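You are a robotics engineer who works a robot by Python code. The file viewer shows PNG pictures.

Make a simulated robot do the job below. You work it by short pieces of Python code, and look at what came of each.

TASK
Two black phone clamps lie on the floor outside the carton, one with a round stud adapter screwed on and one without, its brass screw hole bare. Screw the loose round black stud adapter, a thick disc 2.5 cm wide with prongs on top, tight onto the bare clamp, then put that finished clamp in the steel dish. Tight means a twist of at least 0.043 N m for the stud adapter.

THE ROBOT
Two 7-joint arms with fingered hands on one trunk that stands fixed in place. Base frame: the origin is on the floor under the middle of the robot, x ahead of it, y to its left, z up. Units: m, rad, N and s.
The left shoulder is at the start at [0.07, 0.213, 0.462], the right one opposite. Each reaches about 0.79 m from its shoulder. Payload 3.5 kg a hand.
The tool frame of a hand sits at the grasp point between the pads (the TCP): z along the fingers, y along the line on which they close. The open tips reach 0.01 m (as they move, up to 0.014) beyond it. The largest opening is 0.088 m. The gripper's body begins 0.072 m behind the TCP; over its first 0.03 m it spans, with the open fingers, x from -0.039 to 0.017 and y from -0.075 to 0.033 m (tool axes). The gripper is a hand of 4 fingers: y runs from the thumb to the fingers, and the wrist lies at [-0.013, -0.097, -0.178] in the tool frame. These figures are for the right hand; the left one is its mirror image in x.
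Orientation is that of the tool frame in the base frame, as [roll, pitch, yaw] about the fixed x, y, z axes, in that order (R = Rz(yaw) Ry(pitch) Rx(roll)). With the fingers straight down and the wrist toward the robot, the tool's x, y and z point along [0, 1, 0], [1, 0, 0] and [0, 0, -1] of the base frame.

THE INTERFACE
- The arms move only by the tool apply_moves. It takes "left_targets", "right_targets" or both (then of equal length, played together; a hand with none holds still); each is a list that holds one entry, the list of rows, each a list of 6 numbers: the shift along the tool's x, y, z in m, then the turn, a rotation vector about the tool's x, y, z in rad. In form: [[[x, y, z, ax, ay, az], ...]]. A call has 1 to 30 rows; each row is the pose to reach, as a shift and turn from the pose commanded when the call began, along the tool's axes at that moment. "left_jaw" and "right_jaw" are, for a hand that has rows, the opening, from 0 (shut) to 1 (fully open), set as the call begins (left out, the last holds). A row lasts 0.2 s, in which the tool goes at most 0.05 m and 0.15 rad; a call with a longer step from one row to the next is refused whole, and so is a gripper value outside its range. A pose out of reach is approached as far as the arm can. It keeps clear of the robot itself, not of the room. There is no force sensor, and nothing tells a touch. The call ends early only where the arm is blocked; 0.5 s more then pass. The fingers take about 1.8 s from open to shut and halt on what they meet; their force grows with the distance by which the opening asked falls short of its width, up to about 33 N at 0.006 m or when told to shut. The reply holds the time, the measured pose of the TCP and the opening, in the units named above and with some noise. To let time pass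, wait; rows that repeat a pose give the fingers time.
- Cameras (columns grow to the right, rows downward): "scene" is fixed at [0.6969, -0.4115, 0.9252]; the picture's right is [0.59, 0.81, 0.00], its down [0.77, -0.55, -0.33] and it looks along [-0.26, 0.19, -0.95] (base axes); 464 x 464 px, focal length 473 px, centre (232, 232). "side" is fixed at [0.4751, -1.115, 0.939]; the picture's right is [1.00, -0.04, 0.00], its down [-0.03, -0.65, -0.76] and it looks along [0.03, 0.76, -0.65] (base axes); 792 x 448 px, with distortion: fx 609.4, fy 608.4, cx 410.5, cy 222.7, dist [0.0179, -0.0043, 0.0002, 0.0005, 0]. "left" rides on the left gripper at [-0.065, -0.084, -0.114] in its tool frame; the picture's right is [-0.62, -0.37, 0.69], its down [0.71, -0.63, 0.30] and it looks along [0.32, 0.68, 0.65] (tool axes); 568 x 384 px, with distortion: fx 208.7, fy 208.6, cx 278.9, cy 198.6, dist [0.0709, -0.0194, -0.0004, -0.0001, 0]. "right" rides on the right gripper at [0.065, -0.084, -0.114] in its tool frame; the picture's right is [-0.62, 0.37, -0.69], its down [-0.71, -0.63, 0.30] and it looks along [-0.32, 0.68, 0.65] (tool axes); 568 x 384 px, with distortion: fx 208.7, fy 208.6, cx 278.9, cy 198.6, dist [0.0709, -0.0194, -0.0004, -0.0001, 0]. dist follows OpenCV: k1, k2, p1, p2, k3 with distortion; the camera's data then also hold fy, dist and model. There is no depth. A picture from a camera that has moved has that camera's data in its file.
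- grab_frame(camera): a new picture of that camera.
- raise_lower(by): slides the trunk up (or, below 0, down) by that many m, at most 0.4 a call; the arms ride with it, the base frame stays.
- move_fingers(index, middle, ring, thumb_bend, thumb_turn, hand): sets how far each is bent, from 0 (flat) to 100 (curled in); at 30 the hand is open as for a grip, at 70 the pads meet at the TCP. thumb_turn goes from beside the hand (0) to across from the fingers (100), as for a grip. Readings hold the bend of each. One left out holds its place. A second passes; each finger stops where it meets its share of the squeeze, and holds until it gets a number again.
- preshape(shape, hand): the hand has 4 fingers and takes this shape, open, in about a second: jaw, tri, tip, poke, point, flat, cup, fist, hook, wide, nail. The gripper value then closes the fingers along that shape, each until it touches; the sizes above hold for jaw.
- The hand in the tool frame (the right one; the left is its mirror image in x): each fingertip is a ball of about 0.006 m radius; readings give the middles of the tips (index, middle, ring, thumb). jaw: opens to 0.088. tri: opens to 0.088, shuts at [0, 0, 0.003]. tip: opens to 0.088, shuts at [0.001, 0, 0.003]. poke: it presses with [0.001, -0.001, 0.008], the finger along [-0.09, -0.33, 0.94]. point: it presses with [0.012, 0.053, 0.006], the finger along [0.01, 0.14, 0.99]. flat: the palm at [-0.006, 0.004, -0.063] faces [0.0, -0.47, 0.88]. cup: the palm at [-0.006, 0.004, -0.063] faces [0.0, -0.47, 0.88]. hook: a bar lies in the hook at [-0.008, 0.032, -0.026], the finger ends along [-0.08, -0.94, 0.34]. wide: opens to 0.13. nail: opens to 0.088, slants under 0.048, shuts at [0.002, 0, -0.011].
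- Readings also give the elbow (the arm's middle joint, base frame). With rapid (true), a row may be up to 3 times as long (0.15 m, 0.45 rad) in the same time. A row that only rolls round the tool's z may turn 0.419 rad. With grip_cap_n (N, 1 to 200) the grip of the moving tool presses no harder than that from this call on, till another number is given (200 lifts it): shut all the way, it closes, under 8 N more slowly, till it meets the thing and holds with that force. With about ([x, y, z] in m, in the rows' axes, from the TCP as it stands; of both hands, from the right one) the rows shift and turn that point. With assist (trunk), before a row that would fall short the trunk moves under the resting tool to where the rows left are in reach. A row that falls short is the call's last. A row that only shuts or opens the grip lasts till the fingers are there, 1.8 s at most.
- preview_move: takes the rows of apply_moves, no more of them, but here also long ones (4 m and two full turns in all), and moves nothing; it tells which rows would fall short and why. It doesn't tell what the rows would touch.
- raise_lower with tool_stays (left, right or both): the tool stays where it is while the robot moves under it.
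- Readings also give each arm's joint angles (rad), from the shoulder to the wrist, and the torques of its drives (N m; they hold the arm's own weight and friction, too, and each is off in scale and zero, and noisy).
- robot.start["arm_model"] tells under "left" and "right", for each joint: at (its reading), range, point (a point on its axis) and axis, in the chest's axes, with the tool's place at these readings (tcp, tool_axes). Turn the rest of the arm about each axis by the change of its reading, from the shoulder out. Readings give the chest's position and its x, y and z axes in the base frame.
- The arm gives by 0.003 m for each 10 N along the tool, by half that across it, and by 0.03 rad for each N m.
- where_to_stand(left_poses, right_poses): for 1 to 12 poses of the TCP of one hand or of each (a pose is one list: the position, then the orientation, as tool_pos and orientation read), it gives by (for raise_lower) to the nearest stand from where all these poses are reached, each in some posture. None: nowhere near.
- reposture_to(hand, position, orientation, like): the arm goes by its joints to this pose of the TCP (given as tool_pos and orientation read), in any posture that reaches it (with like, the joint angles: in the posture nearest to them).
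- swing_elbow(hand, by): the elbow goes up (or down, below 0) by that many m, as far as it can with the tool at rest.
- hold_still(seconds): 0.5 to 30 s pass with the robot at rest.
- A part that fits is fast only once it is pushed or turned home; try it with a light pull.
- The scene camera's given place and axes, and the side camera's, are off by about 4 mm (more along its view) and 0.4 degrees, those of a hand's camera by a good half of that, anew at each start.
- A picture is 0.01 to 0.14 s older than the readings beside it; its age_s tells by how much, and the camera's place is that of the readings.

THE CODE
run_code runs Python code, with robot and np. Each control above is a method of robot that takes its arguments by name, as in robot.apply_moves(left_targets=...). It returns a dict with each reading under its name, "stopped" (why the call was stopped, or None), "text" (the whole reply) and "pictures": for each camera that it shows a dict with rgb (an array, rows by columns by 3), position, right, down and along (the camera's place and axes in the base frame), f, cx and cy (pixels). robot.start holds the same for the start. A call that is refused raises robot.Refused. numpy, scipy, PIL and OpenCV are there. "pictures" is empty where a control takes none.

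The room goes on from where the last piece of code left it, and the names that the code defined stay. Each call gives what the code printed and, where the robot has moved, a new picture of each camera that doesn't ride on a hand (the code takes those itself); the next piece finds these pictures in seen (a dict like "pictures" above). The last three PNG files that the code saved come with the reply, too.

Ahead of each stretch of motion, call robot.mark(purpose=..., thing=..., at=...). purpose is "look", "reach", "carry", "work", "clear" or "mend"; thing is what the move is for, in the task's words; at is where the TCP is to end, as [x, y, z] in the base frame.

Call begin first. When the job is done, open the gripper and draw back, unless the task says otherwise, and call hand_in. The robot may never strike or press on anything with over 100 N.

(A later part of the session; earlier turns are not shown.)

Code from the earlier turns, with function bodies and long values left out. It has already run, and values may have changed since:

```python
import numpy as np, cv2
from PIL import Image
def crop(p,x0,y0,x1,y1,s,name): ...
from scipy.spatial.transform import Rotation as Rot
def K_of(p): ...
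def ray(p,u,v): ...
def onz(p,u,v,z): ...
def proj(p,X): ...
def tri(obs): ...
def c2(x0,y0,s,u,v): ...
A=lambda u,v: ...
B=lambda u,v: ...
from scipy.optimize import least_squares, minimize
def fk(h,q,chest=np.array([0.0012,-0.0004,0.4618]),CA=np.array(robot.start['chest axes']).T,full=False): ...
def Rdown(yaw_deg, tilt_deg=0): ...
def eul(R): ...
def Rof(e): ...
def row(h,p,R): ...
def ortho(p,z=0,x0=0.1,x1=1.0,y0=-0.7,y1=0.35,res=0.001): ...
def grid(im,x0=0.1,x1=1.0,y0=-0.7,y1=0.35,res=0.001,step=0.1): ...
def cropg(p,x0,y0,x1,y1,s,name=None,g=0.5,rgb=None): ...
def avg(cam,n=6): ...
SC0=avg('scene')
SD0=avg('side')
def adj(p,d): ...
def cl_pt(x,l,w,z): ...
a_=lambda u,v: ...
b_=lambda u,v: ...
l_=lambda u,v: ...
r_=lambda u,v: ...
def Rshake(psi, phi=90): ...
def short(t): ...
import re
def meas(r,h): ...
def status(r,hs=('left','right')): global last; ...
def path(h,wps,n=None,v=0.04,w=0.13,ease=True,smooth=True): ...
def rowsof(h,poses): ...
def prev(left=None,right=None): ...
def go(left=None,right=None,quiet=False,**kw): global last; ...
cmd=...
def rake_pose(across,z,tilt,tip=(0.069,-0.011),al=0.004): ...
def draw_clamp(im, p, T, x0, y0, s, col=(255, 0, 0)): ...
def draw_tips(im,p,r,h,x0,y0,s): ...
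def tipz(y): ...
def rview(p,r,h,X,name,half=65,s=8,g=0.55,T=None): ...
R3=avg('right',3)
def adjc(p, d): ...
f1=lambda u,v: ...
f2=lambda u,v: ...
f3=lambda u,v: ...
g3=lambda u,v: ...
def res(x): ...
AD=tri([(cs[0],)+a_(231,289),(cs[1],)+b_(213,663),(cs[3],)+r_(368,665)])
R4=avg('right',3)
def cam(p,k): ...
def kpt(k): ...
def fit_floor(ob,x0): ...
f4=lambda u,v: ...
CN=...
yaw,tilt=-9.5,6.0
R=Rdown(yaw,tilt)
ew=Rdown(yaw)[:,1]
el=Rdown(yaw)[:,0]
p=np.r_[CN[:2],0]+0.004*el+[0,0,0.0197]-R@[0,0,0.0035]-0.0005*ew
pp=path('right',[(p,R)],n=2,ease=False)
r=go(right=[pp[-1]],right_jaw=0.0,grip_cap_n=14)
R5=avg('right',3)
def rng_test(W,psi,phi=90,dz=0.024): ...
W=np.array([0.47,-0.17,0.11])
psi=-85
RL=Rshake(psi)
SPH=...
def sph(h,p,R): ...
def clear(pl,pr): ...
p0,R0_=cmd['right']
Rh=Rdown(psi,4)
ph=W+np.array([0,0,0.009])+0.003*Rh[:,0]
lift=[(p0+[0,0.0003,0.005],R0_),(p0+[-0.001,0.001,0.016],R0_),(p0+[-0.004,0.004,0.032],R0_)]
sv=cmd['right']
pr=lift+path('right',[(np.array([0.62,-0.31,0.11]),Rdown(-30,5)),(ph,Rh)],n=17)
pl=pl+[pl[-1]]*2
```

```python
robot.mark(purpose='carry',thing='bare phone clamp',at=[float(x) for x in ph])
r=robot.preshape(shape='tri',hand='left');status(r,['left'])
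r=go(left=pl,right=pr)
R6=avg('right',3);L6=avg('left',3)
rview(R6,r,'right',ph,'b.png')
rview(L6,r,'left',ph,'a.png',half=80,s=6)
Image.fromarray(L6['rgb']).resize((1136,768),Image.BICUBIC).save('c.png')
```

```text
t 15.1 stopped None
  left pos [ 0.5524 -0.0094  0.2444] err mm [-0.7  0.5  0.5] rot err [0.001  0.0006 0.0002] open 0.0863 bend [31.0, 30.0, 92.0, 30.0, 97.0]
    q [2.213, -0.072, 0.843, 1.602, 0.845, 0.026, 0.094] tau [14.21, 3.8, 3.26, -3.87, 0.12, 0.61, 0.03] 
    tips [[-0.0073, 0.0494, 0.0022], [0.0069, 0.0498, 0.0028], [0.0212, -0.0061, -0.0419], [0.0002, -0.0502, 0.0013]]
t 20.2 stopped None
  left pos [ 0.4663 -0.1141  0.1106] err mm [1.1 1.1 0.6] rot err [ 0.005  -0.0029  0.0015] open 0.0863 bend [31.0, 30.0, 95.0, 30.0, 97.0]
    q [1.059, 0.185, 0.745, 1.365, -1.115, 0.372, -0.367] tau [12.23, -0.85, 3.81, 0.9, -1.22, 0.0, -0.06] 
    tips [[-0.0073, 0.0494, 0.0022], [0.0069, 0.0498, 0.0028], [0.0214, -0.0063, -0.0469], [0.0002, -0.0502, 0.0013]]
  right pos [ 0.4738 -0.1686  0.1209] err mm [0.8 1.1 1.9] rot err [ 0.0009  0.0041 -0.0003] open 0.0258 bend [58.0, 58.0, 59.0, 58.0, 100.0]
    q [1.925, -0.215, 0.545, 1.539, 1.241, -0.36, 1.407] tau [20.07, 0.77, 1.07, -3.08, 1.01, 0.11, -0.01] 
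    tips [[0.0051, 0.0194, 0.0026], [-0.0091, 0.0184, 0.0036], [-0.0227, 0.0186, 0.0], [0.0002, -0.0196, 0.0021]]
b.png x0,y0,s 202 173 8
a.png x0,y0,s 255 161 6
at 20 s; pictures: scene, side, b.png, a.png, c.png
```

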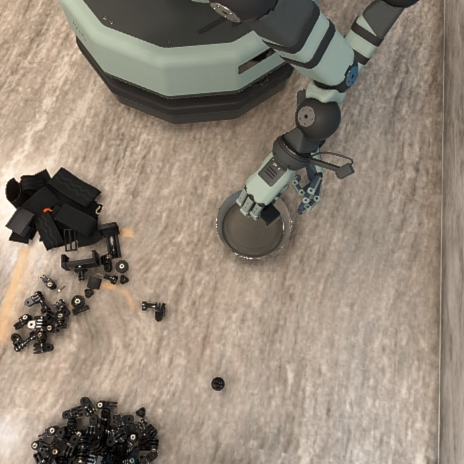

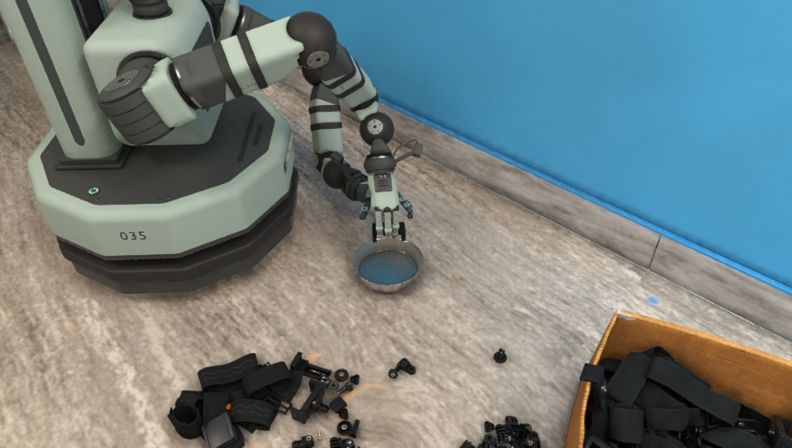

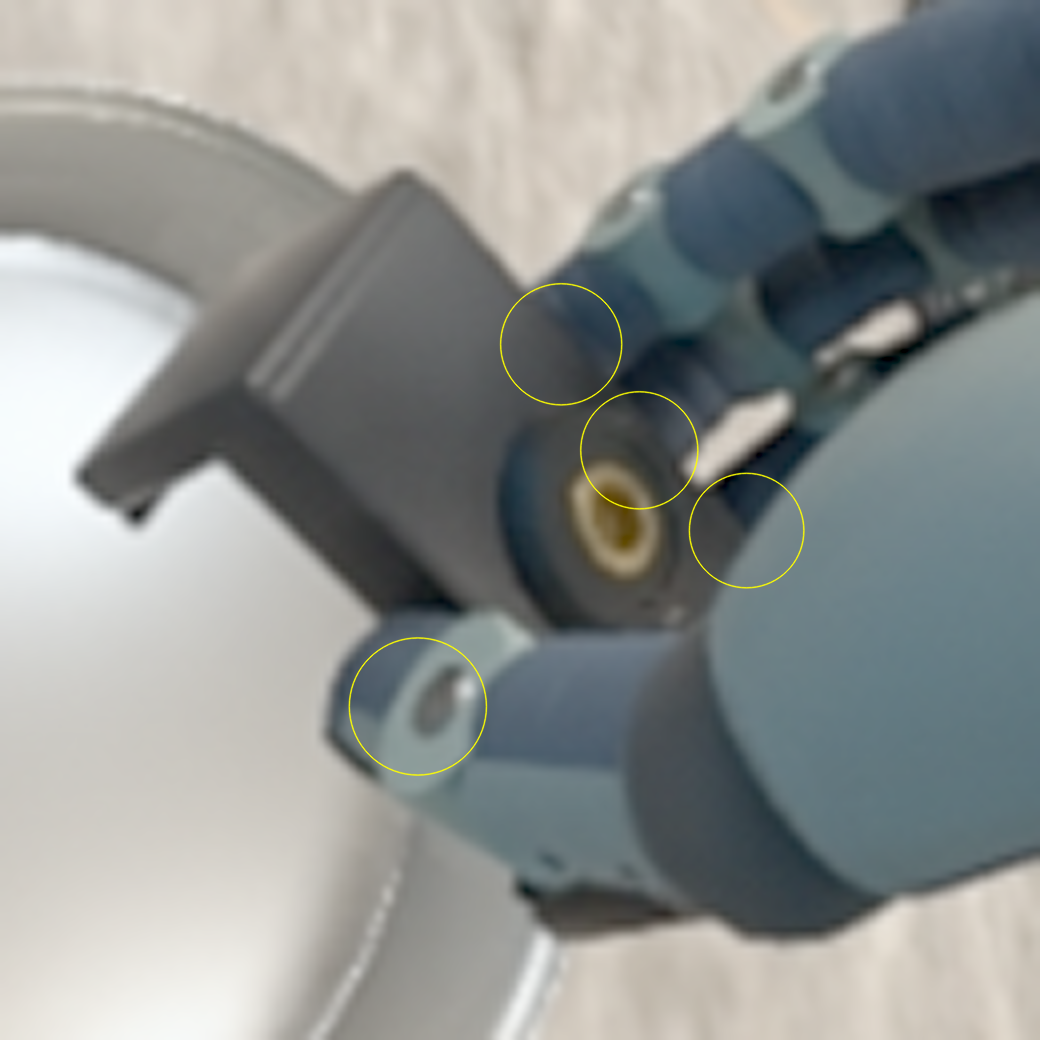

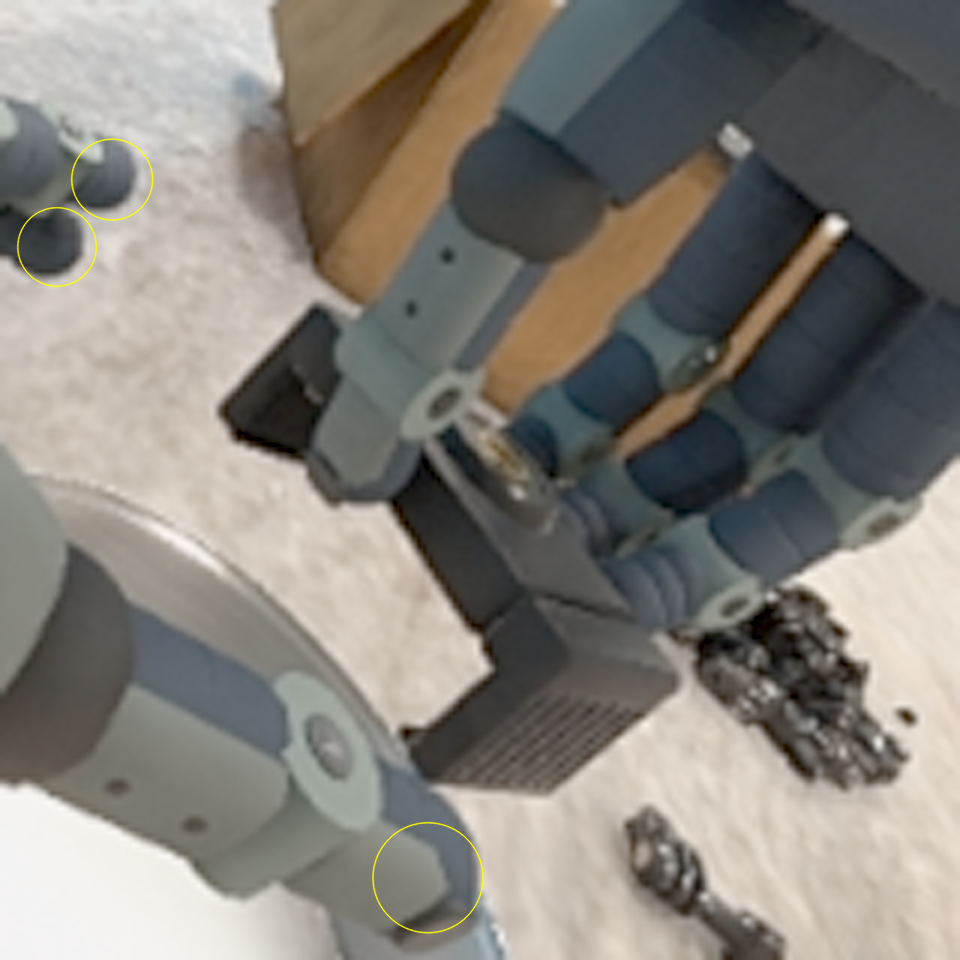

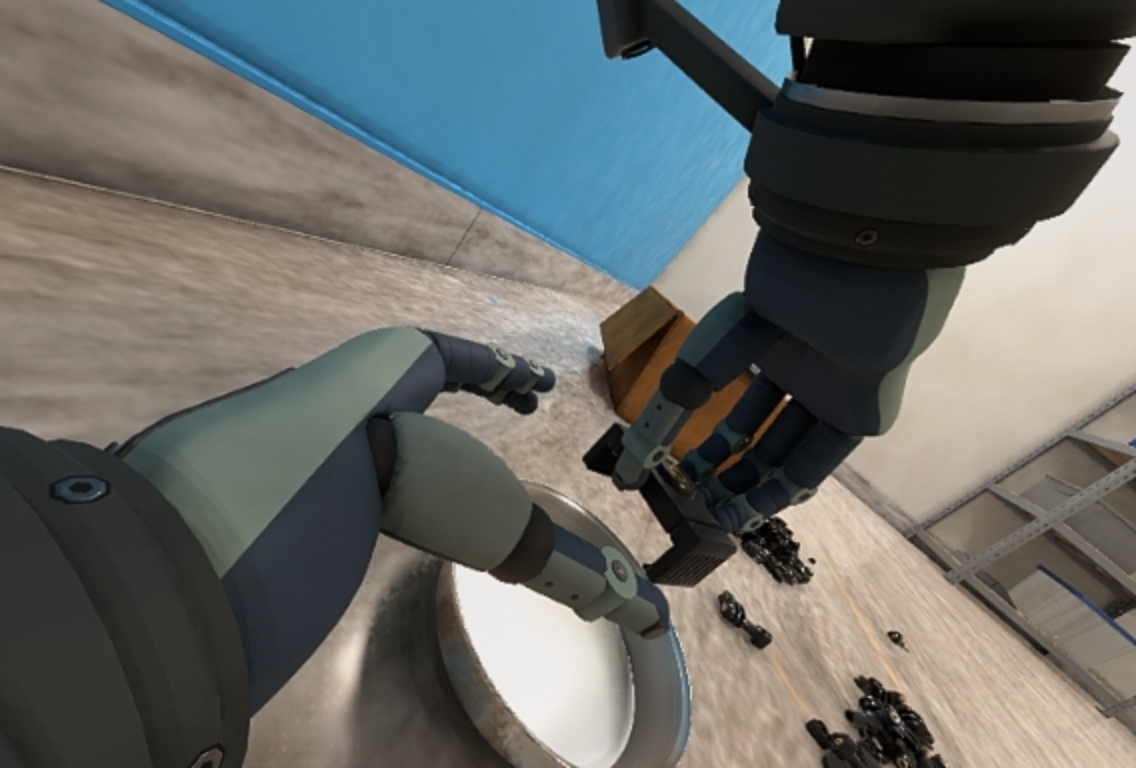

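```python
def Tcl(x):
    R=Rot.from_rotvec(x[3:6]).as_matrix()
    return lambda l,w,z:x[:3]+R@np.array([l,-w,z])
def fit6(ob,x0):
    f=lambda x:np.concatenate([proj(c,Tcl(x)(*kpt(k)))[0]-uv for c,k,uv in ob])
    s=least_squares(f,x0);R=Rot.from_rotvec(s.x[3:]).as_matrix()
    print(s.x[:3],'euler deg',Rot.from_rotvec(s.x[3:]).as_euler('xyz',degrees=True),'axis',R[:,2],'\n',s.fun.reshape(-1,2).T.round(1));return s.x
fr=lambda u,v:c2(202,173,8,u,v);fl=lambda u,v:c2(255,161,6,u,v);cr=cam(R6,'right');cl=cam(L6,'left')
obr=[(cr,'hole',fr(616,520)),(cr,(1,1,1),fr(405,164)),(cr,(1,-1,1),fr(243,388)),(cr,(1,-1,0),fr(72,478))]
obl=[(cl,'hole',fl(505,458)),(cl,(1,-1,1),fl(316,303)),(cl,(1,-1,0),fl(218,412)),(cl,(-1,1,1),fl(685,685)),(cl,(-1,1,0),fl(552,795)),(cl,(-1,-1,1),fl(572,660))]
x0=np.r_[0.47,-0.17,0.1,0,0,0.09]
X6=fit6(obr+obl,x0);fit6(obr,x0);fit6(obl,x0)
rview(cr,r,'right',ph,'b.png',T=Tcl(X6));rview(cl,r,'left',ph,'a.png',half=80,s=6,T=Tcl(X6))
```

```text
[ 0.4704 -0.1687  0.0961] euler deg [-0.4521 -0.1781  2.584 ] axis [-0.0035  0.0077  1.    ] 
 [[-2.1 -0.7 -2.4 -2.7  2.5  2.4  1.7  1.5  0.6  1. ]
 [ 1.5  0.4 -0.3 -1.2  0.6 -0.8 -0.8  0.7  0.6  0.5]]
[ 0.4691 -0.1705  0.0967] euler deg [0.2192 1.0904 4.2621] axis [ 0.0193 -0.0024  0.9998] 
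 [[ 0.1 -0.  -0.  -0.1]
 [-0.1  0.2  0.  -0.1]]
[ 0.4709 -0.1683  0.095 ] euler deg [-0.7712  1.0133  3.4556] axis [0.0168 0.0145 0.9998] 
 [[ 0.5  0.  -0.3  0.1 -0.1 -0.2]
 [ 0.4 -0.2  0.1 -0.4  0.  -0. ]]
b.png x0,y0,s 202 172 8
a.png x0,y0,s 254 160 6
at 20 s; pictures: b.png, a.png
```

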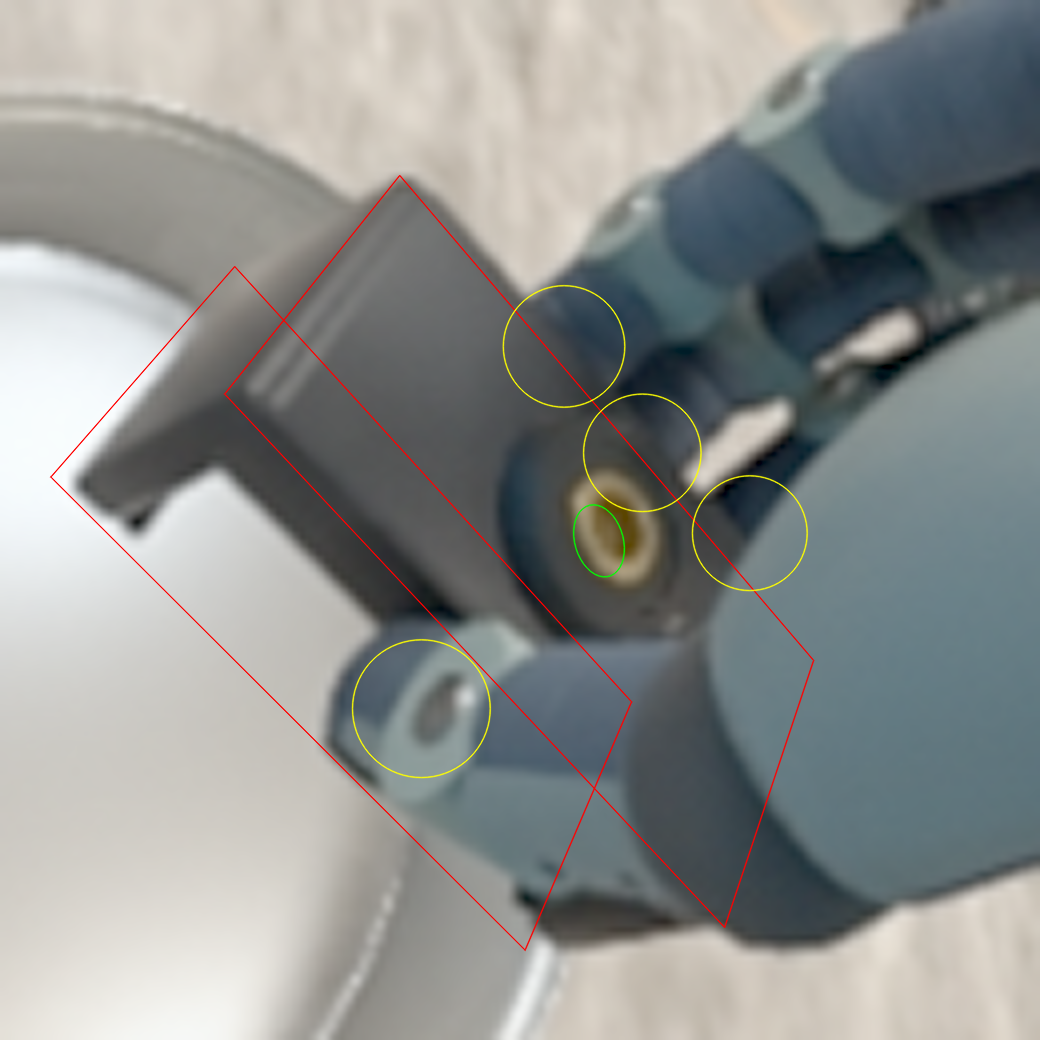

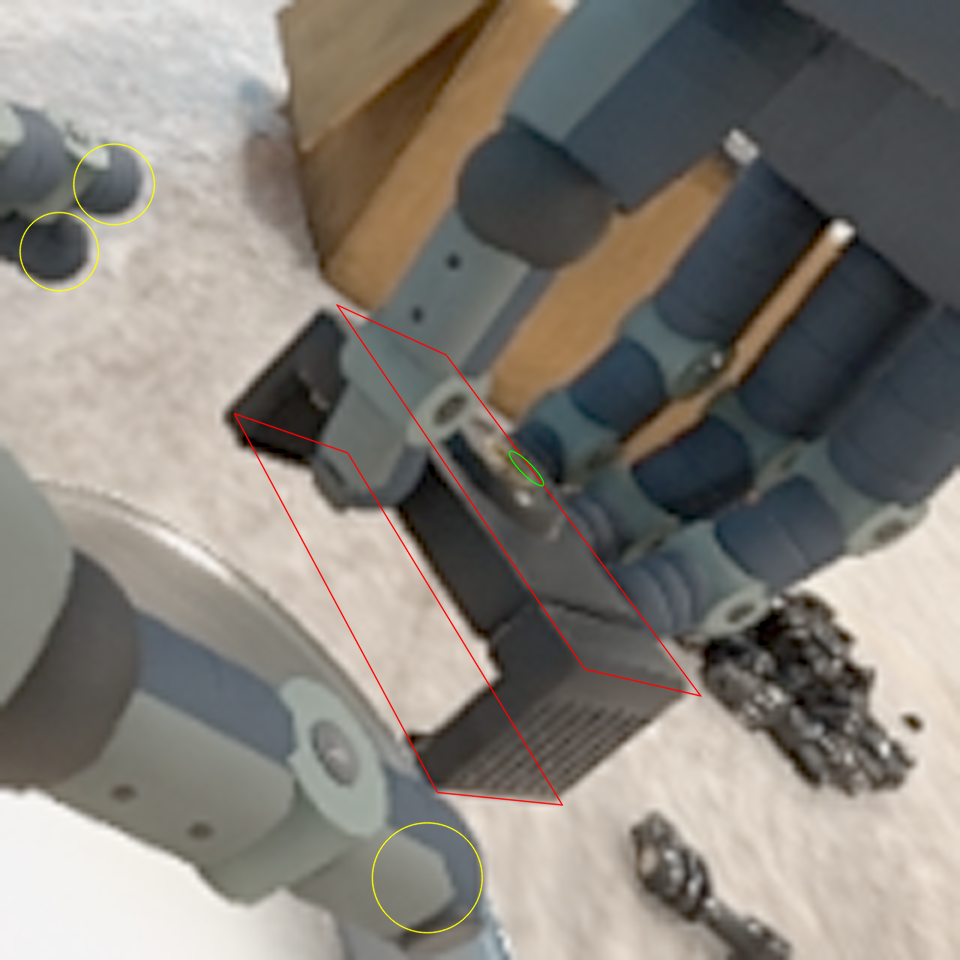

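```python
psi=-86;RL=Rshake(psi)
WL=np.array([0.4709,-0.1685,0.0955+0.013])+0.00085*RL[:,1]-0.003*RL[:,2]-np.array([0.0005,0.0005,0.0005])
robot.mark(purpose='reach',thing='bare phone clamp',at=[float(x) for x in WL])
pl=path('left',[(WL,RL)],n=5)
print(clear(pl[-1],cmd['right']),short(prev(left=pl)))
r=go(left=pl,left_jaw=0.94)
L7=avg('left',3);R7=avg('right',3)
rview(cam(L7,'left'),r,'left',WL,'a.png',half=90,s=5)
rview(cam(R7,'right'),r,'left',WL,'b.png',half=100,s=5)
```

```text
(0.015, (5, 8)) every row is in reach
t 22.1 stopped None
  left pos [ 0.4711 -0.1644  0.1088] err mm [0.1 1.5 0.8] rot err [ 0.0018 -0.0003 -0.001 ] open 0.0816 bend [32.0, 32.0, 95.0, 34.0, 97.0]
    q [1.026, 0.054, 0.796, 1.211, -1.021, 0.38, -0.295] tau [12.66, -0.97, 4.18, 0.69, -1.2, 0.06, -0.08] 
    tips [[-0.007, 0.0474, 0.0031], [0.0076, 0.0463, 0.0033], [0.0214, -0.0063, -0.0469], [-0.0005, -0.048, 0.0018]]
a.png x0,y0,s 198 148 5
b.png x0,y0,s 157 146 5
at 22 s; pictures: scene, side, a.png, b.png
```

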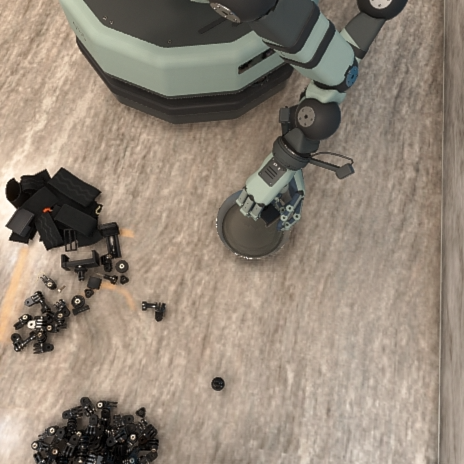

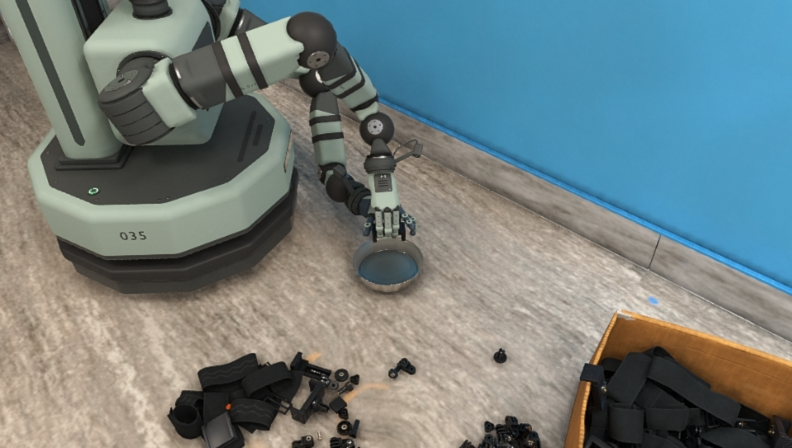

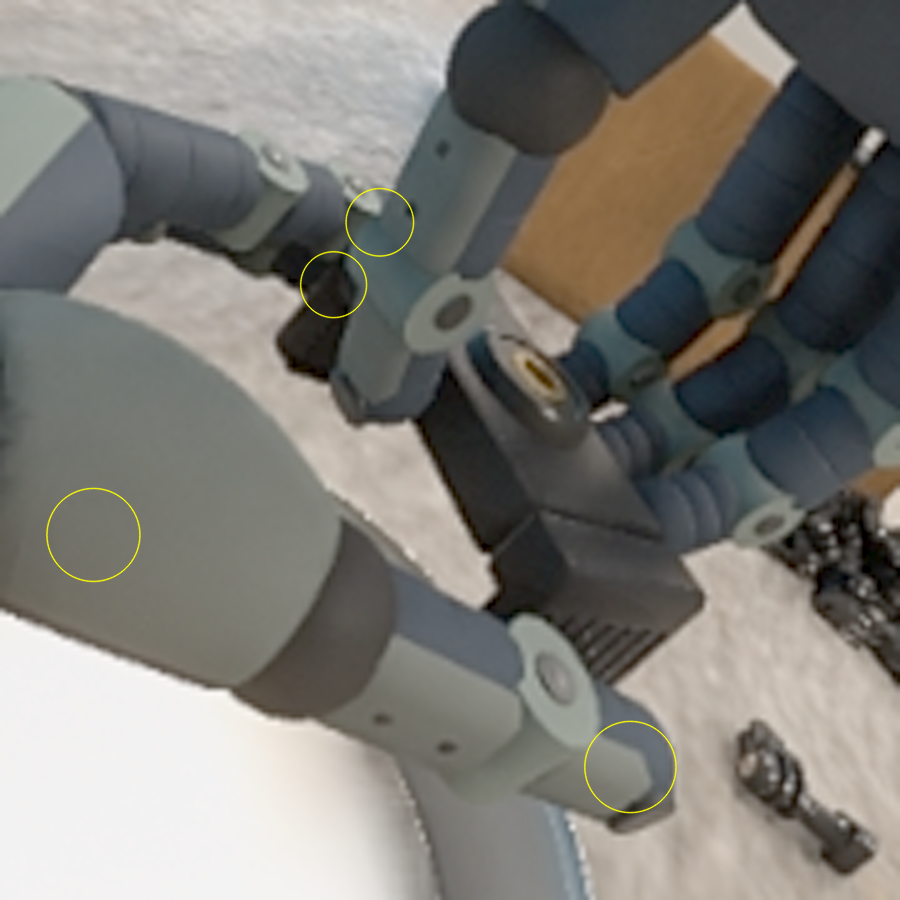

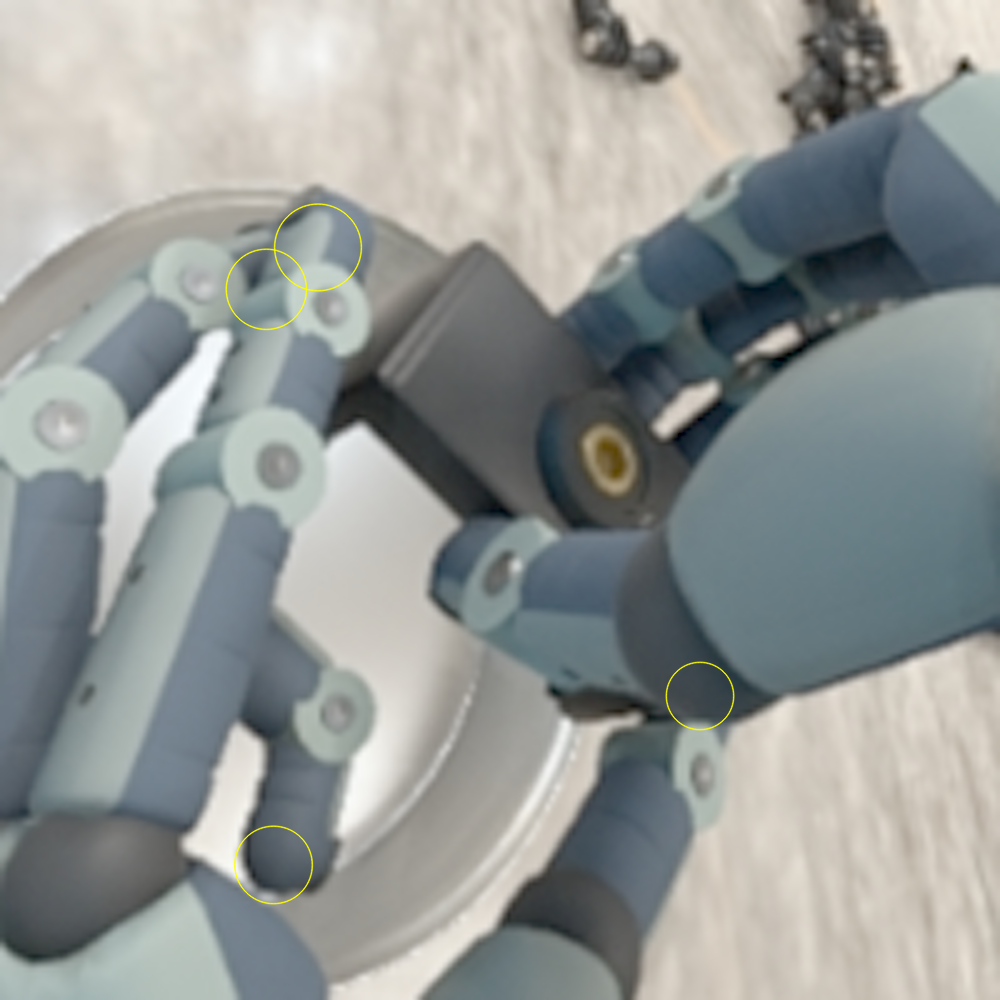

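```python
r=go(left=[cmd['left']],left_jaw=0.0,grip_cap_n=25)
L8=avg('left',3);R8=avg('right',3)
rview(cam(L8,'left'),r,'left',WL,'a.png',half=90,s=5)
rview(cam(R8,'right'),None,'left',WL,'b.png',half=100,s=5)
status(r,['right'])
```

```text
t 23.6 stopped None
  left pos [ 0.4709 -0.1642  0.1088] err mm [-0.1  1.7  0.8] rot err [ 0.0018 -0.0003 -0.001 ] open 0.0677 bend [43.0, 43.0, 96.0, 36.0, 98.0]
    q [1.026, 0.054, 0.796, 1.211, -1.021, 0.38, -0.295] tau [12.69, -0.61, 4.14, 0.57, -1.3, 0.12, -0.13] 
    tips [[-0.0074, 0.0355, 0.0028], [0.0075, 0.036, 0.0022], [0.0209, -0.0058, -0.0479], [0.0, -0.0403, 0.0045]]
a.png x0,y0,s 198 148 5
b.png x0,y0,s 157 146 5
t 23.6 stopped None
  right pos [ 0.4741 -0.1688  0.1208] err mm [1.1 0.9 1.8] rot err [-0.001   0.0019  0.0017] open 0.0257 bend [58.0, 58.0, 58.0, 58.0, 100.0]
    q [1.925, -0.215, 0.545, 1.538, 1.241, -0.36, 1.407] tau [20.08, 1.03, 1.51, -2.93, 0.89, -0.04, -0.05] 
    tips [[0.0051, 0.0194, 0.0026], [-0.0091, 0.0184, 0.0036], [-0.0227, 0.0186, 0.0], [0.0002, -0.0196, 0.0021]]
at 24 s; pictures: scene, side, a.png, b.png
```

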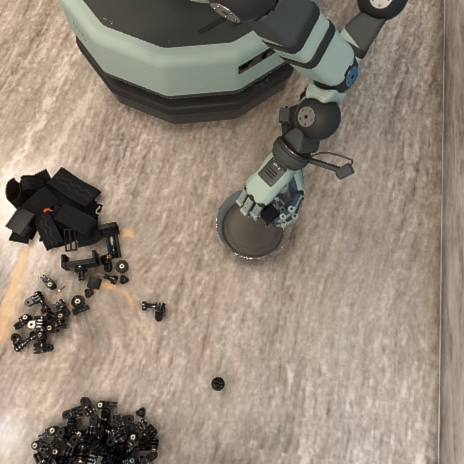

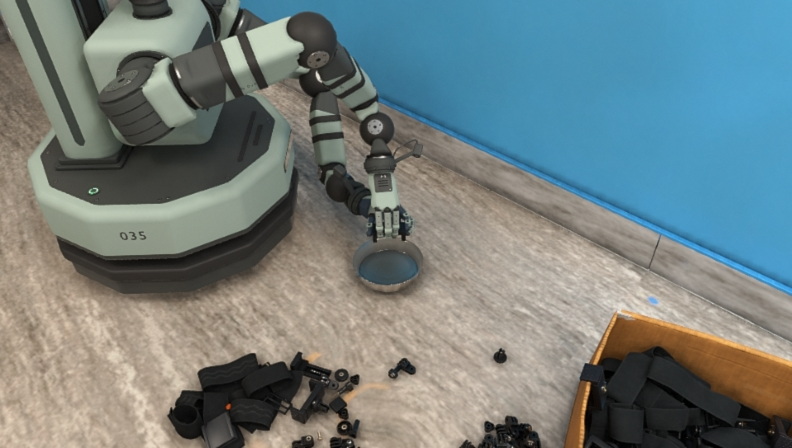

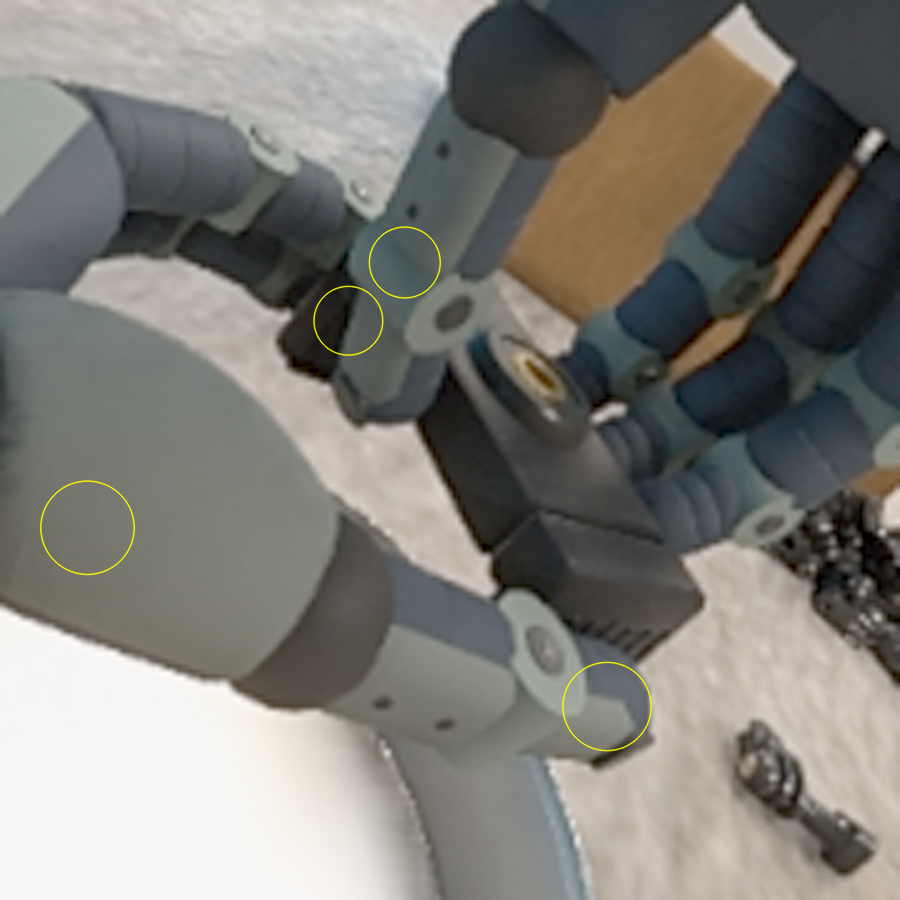

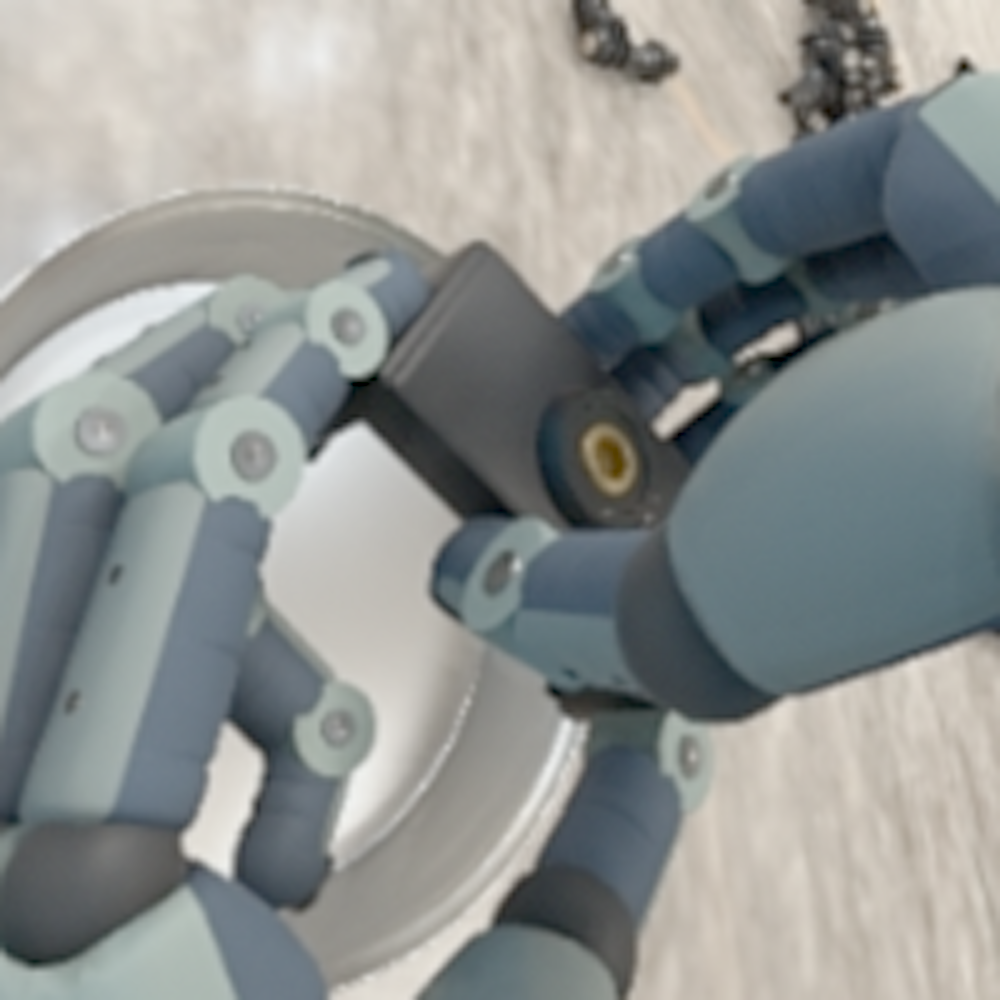

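```python
A0=np.array([AD[0][0],AD[0][1],0])
robot.mark(purpose='clear',thing='bare phone clamp',at=[float(x) for x in cmd['right'][0]+[0,0,0.045]])
r=go(right=[cmd['right']],right_jaw=0.33)
p0,R0_=cmd['right']
Ra=Rdown(-25,2.5)
hov=A0+[0,0,0.05]-0.004*Rdown(-25)[:,1]
pr=path('right',[(p0+[0,-0.001,0.035],R0_),(p0+[0.04,-0.06,0.06],Rdown(-68,3.5)),(np.array([0.63,-0.37,0.11]),Rdown(-33,2.7)),(hov,Ra)],n=16)
print(short(prev(right=pr)),[clear(cmd['left'],b)[0] for b in pr[:8]],np.array([b[0] for b in pr[:6]]))
robot.mark(purpose='reach',thing='stud adapter',at=[float(x) for x in hov])
r=go(right=pr)
r=robot.preshape(shape='tri',hand='right');status(r)
R9=avg('right',5);L9=avg('left',5)
rview(cam(R9,'right'),r,'right',A0+[0,0,0.012],'b.png',half=35,s=14,g=0.5)
rview(cam(L9,'left'),None,'left',WL,'a.png',half=65,s=8)
```

```text
t 25.0 stopped None
  right pos [ 0.4739 -0.1685  0.1208] err mm [0.9 1.2 1.8] rot err [0.0009 0.0041 0.0017] open 0.0416 bend [50.0, 50.0, 51.0, 51.0, 100.0]
    q [1.925, -0.215, 0.545, 1.538, 1.241, -0.36, 1.407] tau [20.47, 1.19, 1.31, -2.73, 1.05, 0.07, 0.06] 
    tips [[0.0055, 0.0272, 0.0036], [-0.009, 0.0272, 0.0039], [-0.0232, 0.0279, 0.0], [-0.0006, -0.0277, 0.0033]]
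every row is in reach [0.022, 0.043, 0.058, 0.07, 0.082, 0.093, 0.106, 0.121] [[ 0.473  -0.1698  0.1278]
 [ 0.473  -0.1705  0.1504]
 [ 0.4772 -0.1778  0.164 ]
 [ 0.4908 -0.1983  0.1736]
 [ 0.5076 -0.2223  0.1786]
 [ 0.5228 -0.2428  0.178 ]]
t 29.3 stopped None
  right pos [ 0.6719 -0.4135  0.0514] err mm [1.8 1.3 1.4] rot err [-0.0017 -0.0036 -0.0025] open 0.0416 bend [50.0, 50.0, 51.0, 51.0, 100.0]
    q [1.571, 0.339, 0.08, 0.757, 0.124, -0.115, 0.012] tau [24.31, -0.33, 0.1, -5.94, -0.03, 0.31, 0.05] 
    tips [[0.0055, 0.0272, 0.0036], [-0.0092, 0.0275, 0.0044], [-0.0232, 0.0279, 0.0], [-0.0006, -0.0277, 0.0033]]
t 30.2 stopped None
  left pos [ 0.4712 -0.1644  0.1085] err mm [0.2 1.5 0.5] rot err [ 0.0037 -0.0009 -0.002 ] open 0.0661 bend [44.0, 44.0, 100.0, 37.0, 99.0]
    q [1.026, 0.054, 0.796, 1.211, -1.021, 0.38, -0.295] tau [12.24, -1.21, 3.99, 0.53, -1.34, 0.0, -0.04] 
    tips [[-0.0064, 0.035, 0.0044], [0.0075, 0.0342, 0.0035], [0.0209, -0.004, -0.0549], [0.0001, -0.0402, 0.0023]]
  right pos [ 0.6718 -0.4134  0.0513] err mm [1.7 1.4 1.3] rot err [-0.0017 -0.0036 -0.0025] open 0.0866 bend [31.0, 31.0, 92.0, 30.0, 97.0]
    q [1.571, 0.339, 0.079, 0.757, 0.124, -0.115, 0.012] tau [24.58, 0.05, 0.24, -5.82, -0.07, 0.33, 0.04] 
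    tips [[0.0084, 0.0489, 0.0026], [-0.0076, 0.0485, 0.0041], [-0.0207, -0.0063, -0.0419], [0.0, -0.0492, 0.0019]]
b.png x0,y0,s 204 210 14
a.png x0,y0,s 223 173 8
at 30 s; pictures: scene, side, b.png, a.png
```

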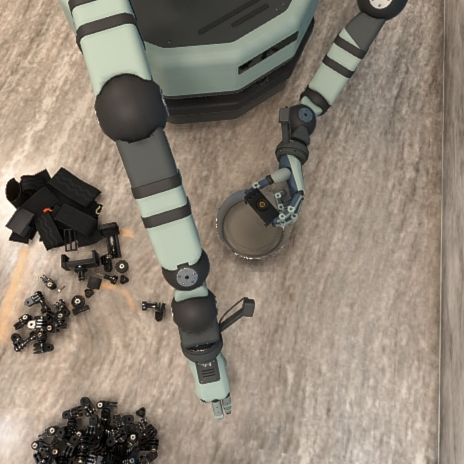

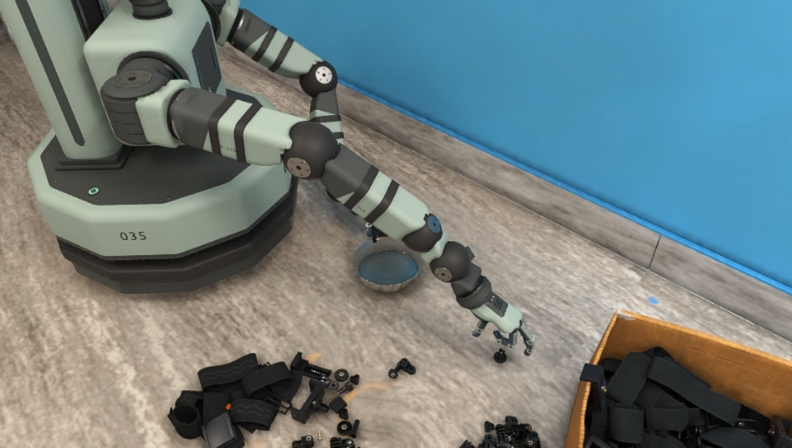

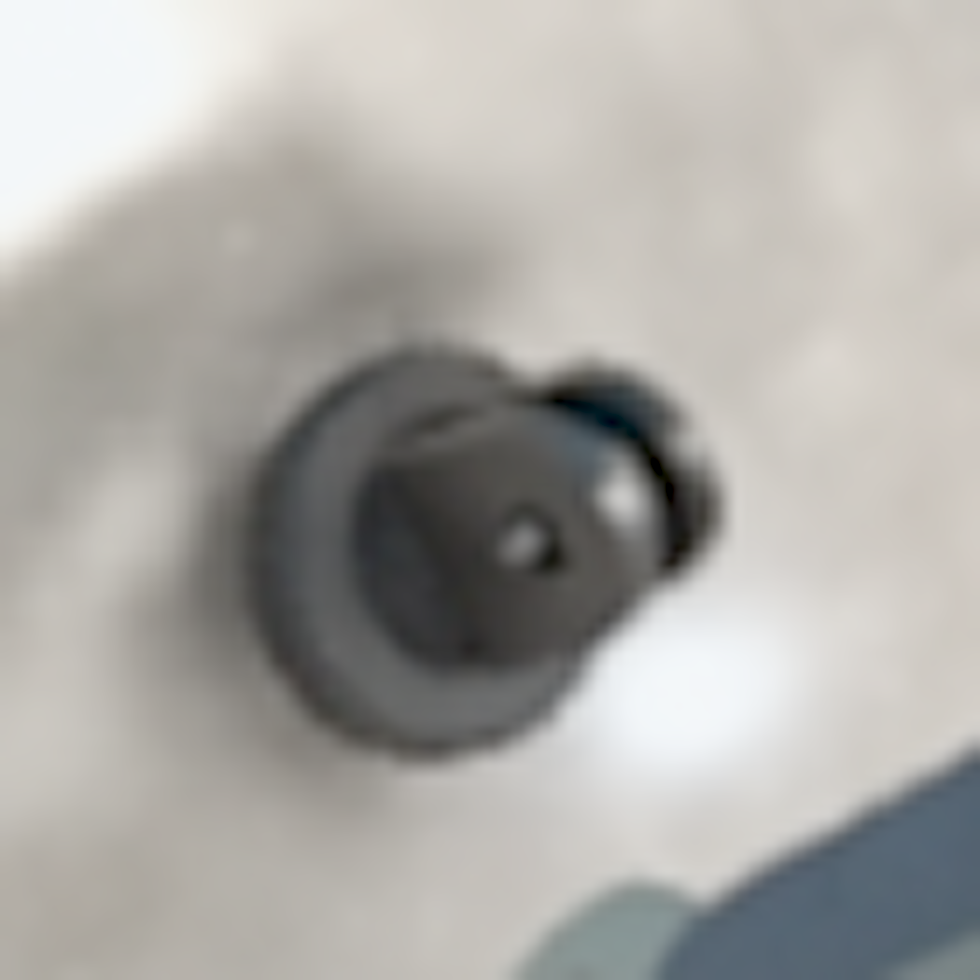

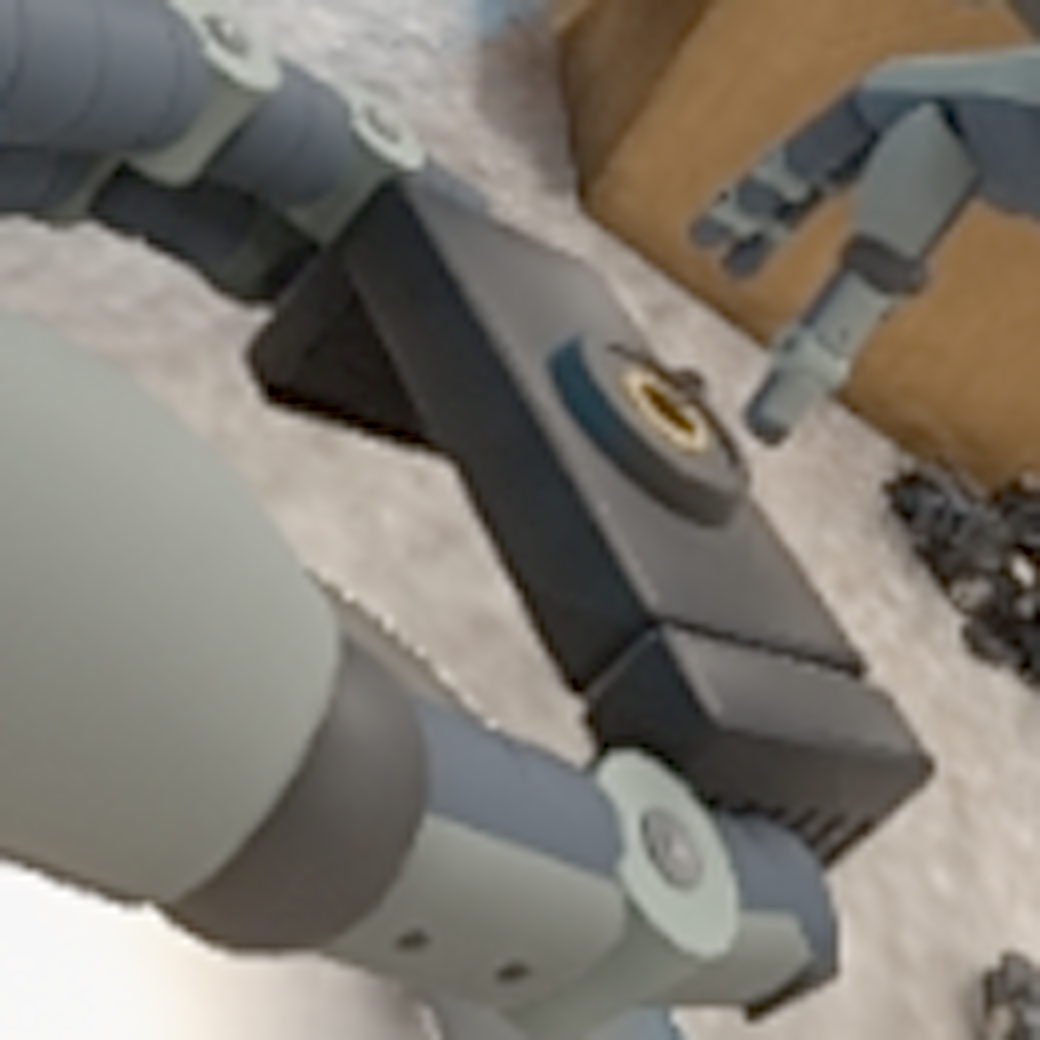

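```python
ims=[]
for p_ in [R4,R5,R3,R9]:
    c=cam(p_,'right');uv=proj(c,A0+[0,0,0.012])[0];x0,y0=int(uv[0]-35),int(min(uv[1]-35,384-70))
    print(x0,y0,c['position'])
    ims.append(cropg(c,x0,y0,x0+70,y0+70,8,g=0.5))
Image.fromarray(np.vstack([np.hstack(ims[:2]),np.hstack(ims[2:])])).save('a.png')
cropg(SC0,205,371,231,397,30,'b.png',0.45);cropg(SD0,487,342,513,368,30,'c.png',0.45);
```

```text
253 274 [ 0.6244 -0.287   0.1302]
256 273 [ 0.6212 -0.2904  0.1277]
270 243 [ 0.6166 -0.2782  0.1339]
204 210 [ 0.6186 -0.3179  0.1607]
at 30 s; pictures: a.png, b.png, c.png
```

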